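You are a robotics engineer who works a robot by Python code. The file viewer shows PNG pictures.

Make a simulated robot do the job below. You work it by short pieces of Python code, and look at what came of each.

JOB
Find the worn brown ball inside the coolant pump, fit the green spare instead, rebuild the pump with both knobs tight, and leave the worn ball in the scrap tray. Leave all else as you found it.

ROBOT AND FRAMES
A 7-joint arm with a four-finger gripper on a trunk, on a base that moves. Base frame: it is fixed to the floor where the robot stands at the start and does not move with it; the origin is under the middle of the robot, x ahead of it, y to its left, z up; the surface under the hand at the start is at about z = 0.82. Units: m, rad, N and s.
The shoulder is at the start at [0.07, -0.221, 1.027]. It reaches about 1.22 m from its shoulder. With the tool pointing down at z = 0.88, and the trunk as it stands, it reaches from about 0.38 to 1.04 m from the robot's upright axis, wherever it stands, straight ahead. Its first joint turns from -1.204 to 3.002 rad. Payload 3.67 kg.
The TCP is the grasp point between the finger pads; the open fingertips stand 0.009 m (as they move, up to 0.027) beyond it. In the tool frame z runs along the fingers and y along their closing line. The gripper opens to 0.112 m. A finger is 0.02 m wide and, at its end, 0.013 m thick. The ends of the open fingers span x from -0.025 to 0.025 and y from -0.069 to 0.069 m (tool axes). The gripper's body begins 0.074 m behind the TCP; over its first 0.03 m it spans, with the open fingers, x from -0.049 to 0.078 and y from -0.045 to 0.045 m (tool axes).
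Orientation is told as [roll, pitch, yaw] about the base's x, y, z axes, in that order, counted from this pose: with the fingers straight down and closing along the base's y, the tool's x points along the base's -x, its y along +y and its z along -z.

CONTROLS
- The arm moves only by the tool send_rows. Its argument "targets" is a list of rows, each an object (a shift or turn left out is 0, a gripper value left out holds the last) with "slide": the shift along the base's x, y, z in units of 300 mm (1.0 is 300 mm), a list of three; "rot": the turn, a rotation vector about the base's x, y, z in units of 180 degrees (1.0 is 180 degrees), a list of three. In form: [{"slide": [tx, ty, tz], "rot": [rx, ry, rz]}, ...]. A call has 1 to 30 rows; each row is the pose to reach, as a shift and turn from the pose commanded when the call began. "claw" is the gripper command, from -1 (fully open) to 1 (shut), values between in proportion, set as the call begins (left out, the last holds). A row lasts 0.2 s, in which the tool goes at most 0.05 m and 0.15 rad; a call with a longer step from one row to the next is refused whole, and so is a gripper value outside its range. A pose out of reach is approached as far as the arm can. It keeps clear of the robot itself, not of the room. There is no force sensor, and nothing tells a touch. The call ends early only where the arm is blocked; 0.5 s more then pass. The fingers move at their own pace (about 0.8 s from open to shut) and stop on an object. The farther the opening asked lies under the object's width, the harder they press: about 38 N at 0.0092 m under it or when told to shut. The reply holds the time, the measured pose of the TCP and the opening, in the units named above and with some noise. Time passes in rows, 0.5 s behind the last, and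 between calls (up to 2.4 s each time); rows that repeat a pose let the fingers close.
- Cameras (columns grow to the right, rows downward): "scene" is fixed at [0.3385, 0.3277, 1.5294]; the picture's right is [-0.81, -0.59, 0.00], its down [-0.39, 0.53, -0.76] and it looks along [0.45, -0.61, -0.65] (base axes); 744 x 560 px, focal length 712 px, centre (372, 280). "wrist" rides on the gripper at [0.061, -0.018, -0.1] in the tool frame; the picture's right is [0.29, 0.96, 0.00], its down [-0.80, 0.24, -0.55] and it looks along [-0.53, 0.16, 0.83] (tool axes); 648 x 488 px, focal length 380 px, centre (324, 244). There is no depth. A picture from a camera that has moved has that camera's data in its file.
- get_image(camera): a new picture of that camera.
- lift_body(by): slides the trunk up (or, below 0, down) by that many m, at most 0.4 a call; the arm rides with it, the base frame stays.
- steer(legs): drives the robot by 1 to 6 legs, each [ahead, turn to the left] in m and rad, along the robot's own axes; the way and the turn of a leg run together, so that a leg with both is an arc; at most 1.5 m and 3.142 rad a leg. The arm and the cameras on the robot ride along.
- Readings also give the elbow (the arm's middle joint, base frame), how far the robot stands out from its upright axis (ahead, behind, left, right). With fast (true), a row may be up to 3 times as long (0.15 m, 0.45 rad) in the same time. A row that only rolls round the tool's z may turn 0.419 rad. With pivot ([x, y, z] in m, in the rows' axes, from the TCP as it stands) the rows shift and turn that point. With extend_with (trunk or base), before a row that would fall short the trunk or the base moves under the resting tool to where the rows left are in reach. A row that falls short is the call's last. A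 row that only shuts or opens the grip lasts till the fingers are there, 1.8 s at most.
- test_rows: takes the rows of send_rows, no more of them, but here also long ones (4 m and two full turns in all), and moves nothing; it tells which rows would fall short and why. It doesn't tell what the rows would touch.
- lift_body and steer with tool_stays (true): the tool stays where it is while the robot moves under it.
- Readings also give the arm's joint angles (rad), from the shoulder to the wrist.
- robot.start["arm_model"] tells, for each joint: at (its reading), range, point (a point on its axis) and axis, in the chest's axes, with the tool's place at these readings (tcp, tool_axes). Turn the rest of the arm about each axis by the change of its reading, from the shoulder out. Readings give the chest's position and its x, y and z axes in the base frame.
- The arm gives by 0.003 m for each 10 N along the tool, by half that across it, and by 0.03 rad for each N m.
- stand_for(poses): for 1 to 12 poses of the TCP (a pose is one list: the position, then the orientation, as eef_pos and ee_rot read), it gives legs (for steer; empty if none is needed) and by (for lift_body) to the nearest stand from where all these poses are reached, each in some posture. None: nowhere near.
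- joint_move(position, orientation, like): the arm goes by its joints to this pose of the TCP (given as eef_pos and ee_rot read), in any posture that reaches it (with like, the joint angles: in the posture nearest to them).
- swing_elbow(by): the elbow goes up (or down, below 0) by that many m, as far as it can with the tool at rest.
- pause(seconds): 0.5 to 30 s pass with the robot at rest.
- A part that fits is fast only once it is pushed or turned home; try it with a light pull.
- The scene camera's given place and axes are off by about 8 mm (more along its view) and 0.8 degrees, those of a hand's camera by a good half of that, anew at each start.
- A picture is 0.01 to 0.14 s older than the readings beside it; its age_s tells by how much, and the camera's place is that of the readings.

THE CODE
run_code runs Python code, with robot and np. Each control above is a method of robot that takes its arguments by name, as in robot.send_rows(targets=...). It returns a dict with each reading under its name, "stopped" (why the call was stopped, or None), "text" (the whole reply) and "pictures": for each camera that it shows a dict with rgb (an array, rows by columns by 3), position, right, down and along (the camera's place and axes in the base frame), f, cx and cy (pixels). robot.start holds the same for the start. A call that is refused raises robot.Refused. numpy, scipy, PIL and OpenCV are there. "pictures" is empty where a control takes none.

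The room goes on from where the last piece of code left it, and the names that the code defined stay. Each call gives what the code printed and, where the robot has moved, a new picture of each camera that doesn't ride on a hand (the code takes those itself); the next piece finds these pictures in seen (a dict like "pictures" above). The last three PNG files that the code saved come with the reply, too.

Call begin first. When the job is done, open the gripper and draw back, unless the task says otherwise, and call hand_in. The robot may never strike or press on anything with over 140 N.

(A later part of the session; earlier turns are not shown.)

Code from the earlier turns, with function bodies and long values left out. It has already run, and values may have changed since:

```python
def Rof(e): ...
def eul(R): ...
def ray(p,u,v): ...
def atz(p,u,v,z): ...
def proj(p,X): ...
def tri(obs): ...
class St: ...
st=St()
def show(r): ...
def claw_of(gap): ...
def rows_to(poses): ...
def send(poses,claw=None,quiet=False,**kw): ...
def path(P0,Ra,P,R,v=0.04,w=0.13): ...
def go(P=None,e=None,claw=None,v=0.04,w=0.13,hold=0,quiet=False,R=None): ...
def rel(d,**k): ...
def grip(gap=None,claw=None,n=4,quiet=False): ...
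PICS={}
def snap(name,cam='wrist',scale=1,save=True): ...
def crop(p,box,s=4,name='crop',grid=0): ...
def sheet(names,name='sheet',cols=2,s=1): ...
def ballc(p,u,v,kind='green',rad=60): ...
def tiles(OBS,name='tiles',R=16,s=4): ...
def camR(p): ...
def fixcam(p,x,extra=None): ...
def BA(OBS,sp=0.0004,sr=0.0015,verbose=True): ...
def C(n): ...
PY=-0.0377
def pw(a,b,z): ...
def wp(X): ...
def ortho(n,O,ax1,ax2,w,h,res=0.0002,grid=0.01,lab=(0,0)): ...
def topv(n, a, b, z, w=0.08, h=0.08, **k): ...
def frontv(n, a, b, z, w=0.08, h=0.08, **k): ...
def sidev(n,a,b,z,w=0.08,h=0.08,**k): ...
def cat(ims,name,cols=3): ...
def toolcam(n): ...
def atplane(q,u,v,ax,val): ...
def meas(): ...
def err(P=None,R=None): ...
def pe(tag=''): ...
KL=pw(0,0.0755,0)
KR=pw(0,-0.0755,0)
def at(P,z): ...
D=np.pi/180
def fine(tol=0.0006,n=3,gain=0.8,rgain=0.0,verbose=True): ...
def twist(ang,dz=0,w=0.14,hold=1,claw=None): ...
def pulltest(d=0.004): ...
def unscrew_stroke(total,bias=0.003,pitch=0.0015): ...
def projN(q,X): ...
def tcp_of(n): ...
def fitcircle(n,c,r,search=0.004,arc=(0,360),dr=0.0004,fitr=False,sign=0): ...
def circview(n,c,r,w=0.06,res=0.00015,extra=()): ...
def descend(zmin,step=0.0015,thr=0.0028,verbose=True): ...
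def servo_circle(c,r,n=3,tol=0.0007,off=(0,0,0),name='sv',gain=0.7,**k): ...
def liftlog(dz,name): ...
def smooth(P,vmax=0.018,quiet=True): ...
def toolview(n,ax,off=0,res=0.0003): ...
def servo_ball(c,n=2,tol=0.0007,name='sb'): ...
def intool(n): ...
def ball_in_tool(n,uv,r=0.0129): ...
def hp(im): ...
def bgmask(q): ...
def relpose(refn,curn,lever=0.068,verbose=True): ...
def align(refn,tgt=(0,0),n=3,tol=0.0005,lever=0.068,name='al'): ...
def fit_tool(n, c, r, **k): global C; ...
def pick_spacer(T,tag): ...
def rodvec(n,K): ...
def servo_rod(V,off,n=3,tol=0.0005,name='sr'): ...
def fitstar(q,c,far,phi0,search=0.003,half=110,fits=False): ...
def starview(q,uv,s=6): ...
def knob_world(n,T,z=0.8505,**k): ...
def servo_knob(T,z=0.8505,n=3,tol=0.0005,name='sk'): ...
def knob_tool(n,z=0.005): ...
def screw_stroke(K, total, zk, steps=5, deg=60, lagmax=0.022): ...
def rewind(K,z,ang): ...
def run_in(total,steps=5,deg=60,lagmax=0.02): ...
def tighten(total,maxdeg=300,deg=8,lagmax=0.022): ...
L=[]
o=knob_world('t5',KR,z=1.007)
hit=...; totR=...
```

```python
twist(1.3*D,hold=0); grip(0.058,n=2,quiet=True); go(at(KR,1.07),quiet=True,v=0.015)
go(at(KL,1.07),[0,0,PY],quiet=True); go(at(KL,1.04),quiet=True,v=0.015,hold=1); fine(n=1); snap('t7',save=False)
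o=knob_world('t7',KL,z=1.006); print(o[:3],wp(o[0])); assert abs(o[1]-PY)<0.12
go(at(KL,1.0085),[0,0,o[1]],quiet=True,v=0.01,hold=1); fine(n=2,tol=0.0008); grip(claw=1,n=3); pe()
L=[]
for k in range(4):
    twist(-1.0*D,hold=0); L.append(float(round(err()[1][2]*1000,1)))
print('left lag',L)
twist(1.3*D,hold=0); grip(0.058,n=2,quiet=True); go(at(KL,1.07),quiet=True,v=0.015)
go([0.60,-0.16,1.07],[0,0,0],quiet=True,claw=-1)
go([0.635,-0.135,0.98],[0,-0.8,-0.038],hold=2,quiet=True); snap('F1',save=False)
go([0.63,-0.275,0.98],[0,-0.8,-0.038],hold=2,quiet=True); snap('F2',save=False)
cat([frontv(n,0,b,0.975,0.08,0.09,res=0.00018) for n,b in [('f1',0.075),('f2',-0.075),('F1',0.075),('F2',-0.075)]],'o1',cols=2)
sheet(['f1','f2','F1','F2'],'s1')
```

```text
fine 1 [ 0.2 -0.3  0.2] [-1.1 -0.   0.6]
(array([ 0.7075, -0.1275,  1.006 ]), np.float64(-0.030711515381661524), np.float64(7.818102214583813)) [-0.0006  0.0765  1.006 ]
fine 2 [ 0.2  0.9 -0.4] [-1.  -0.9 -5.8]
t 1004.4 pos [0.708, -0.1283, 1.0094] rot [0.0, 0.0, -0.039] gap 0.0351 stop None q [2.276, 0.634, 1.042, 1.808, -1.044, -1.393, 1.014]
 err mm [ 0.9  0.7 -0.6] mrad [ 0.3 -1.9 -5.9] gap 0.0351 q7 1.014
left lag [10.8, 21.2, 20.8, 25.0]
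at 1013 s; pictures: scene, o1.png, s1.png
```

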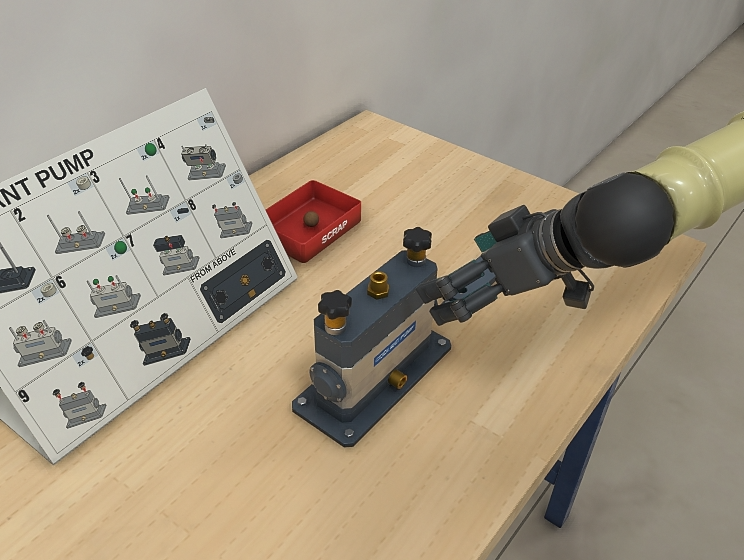

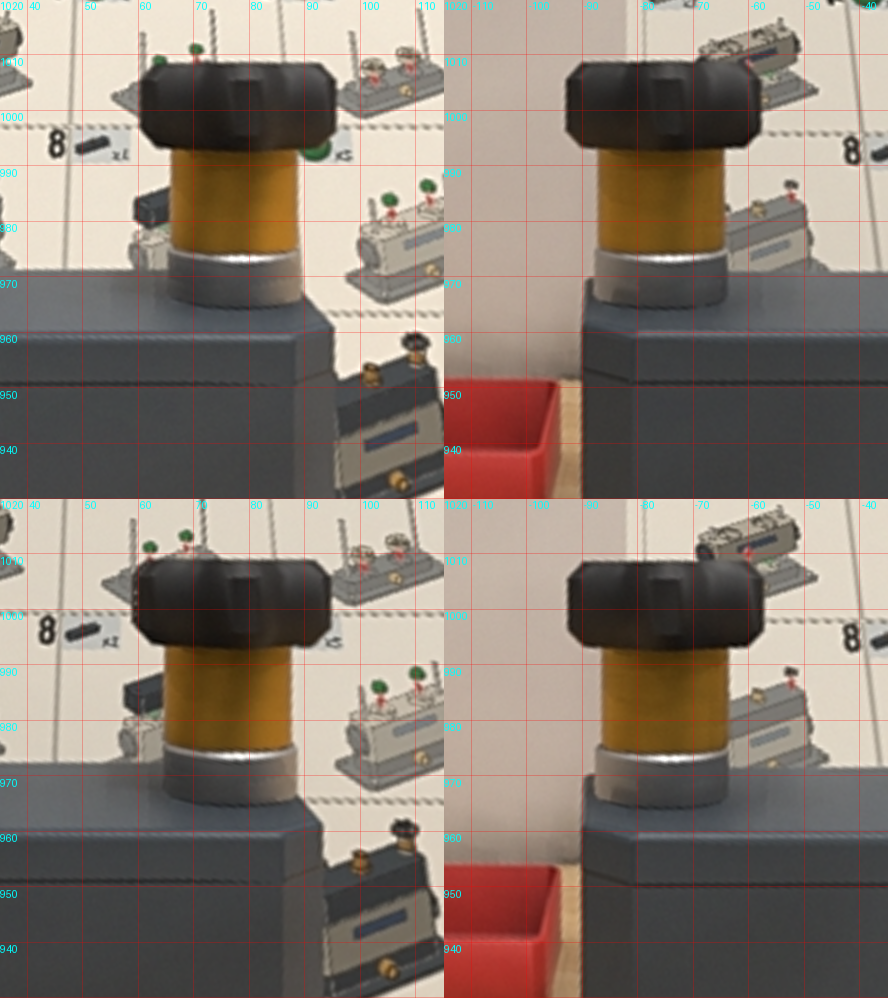

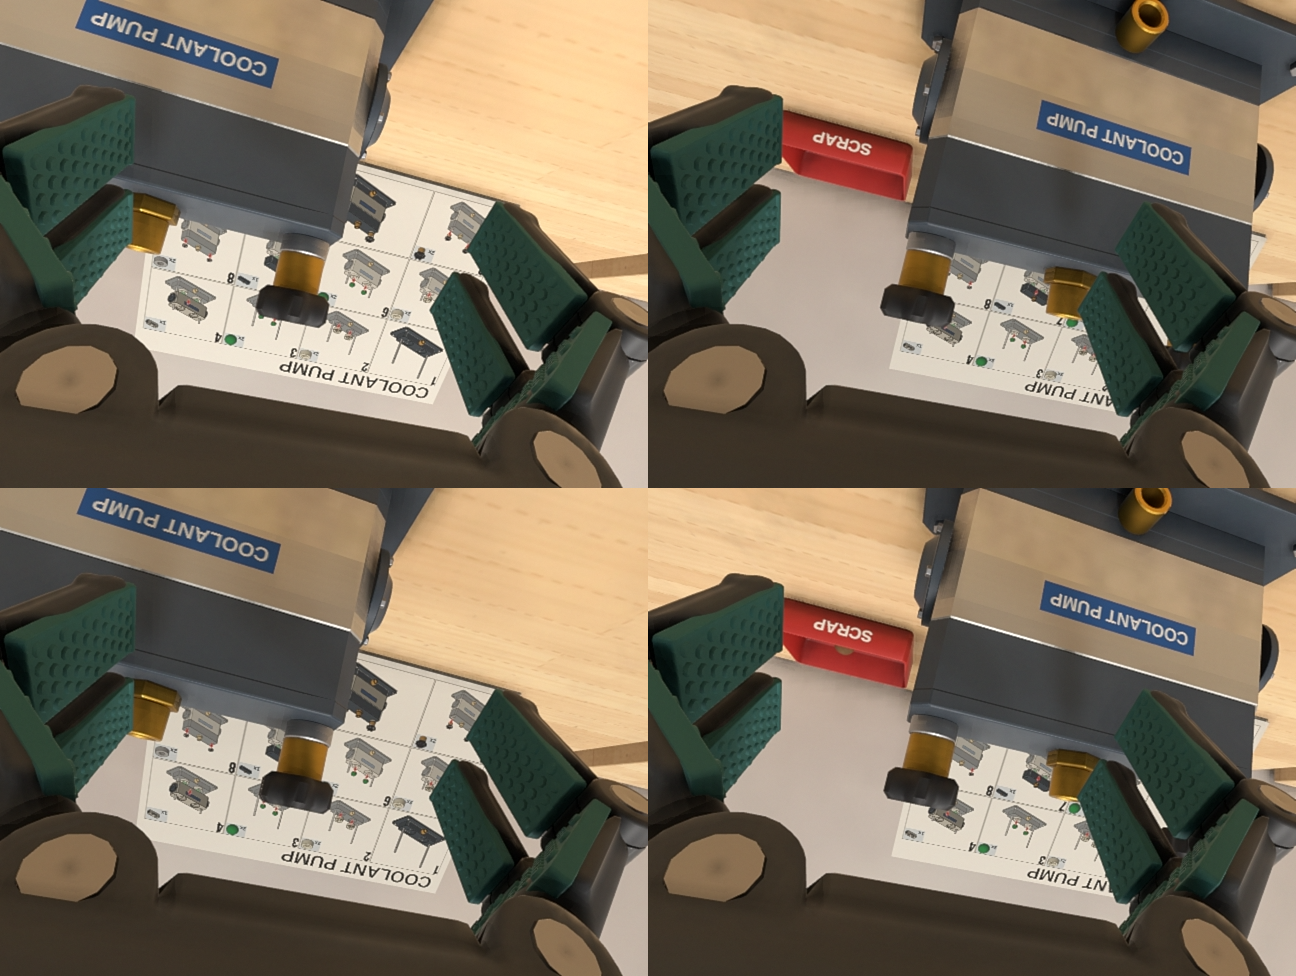

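```python
go([0.57,-0.275,1.06],[0,-0.5,0],quiet=True); go([0.52,-0.38,1.16],[0,0,0],claw=-1,hold=1)
robot.pause(seconds=3); snap('END',cam='scene',save=False)
PICS['START']=dict(robot.start['pictures']['scene'],cam='scene'); sheet(['START','END'],'s1')
```

```text
t 1015.5 pos [0.521, -0.3805, 1.1616] rot [0.004, 0.003, -0.003] gap 0.1115 stop None q [2.742, 1.162, 0.963, 2.016, -0.977, -1.843, 0.801]
at 1019 s; pictures: scene, s1.png
```

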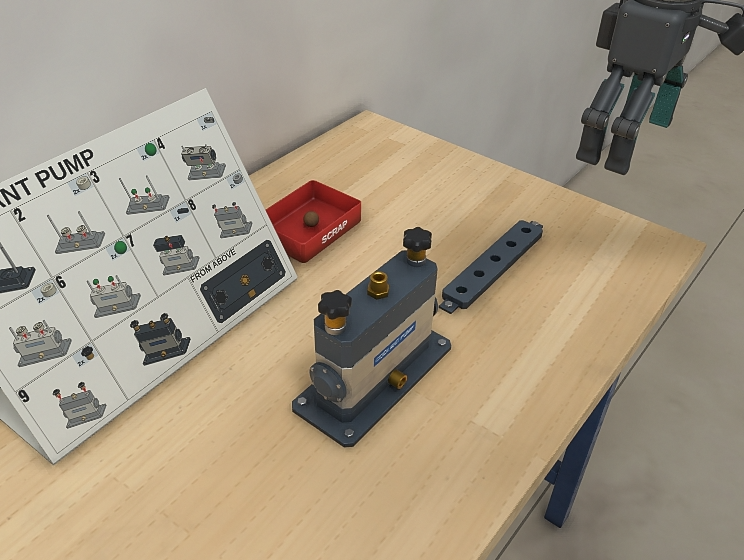

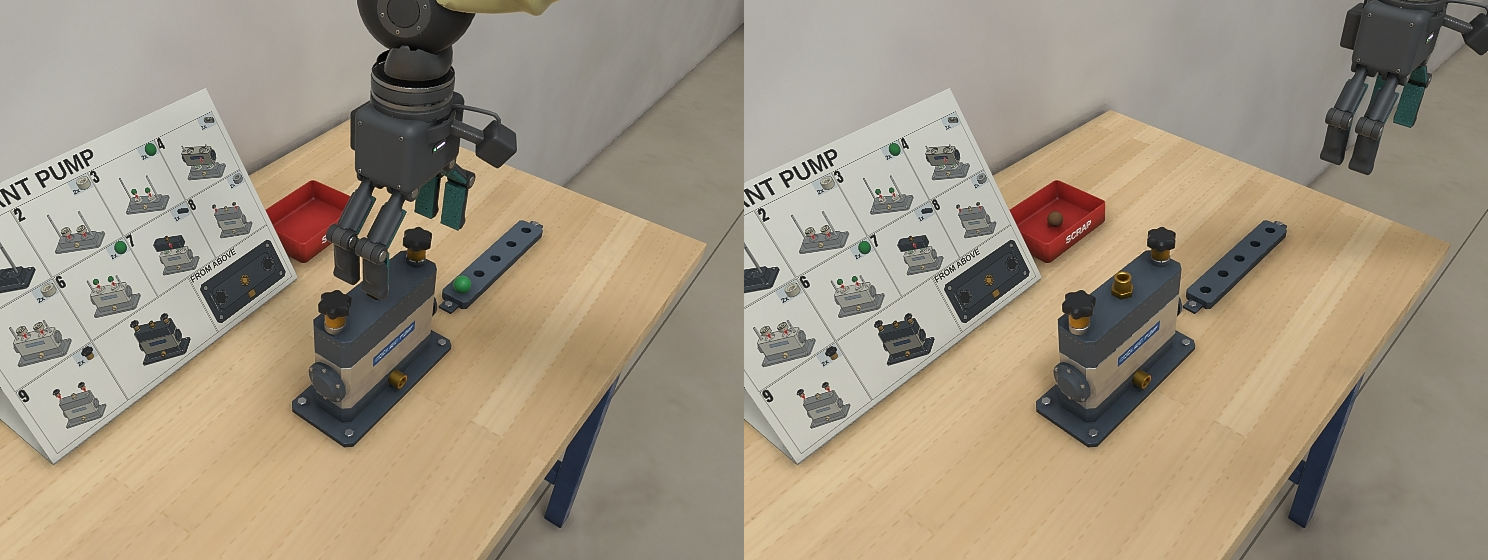

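Request:
hand_in()

```text
Handed in.
```

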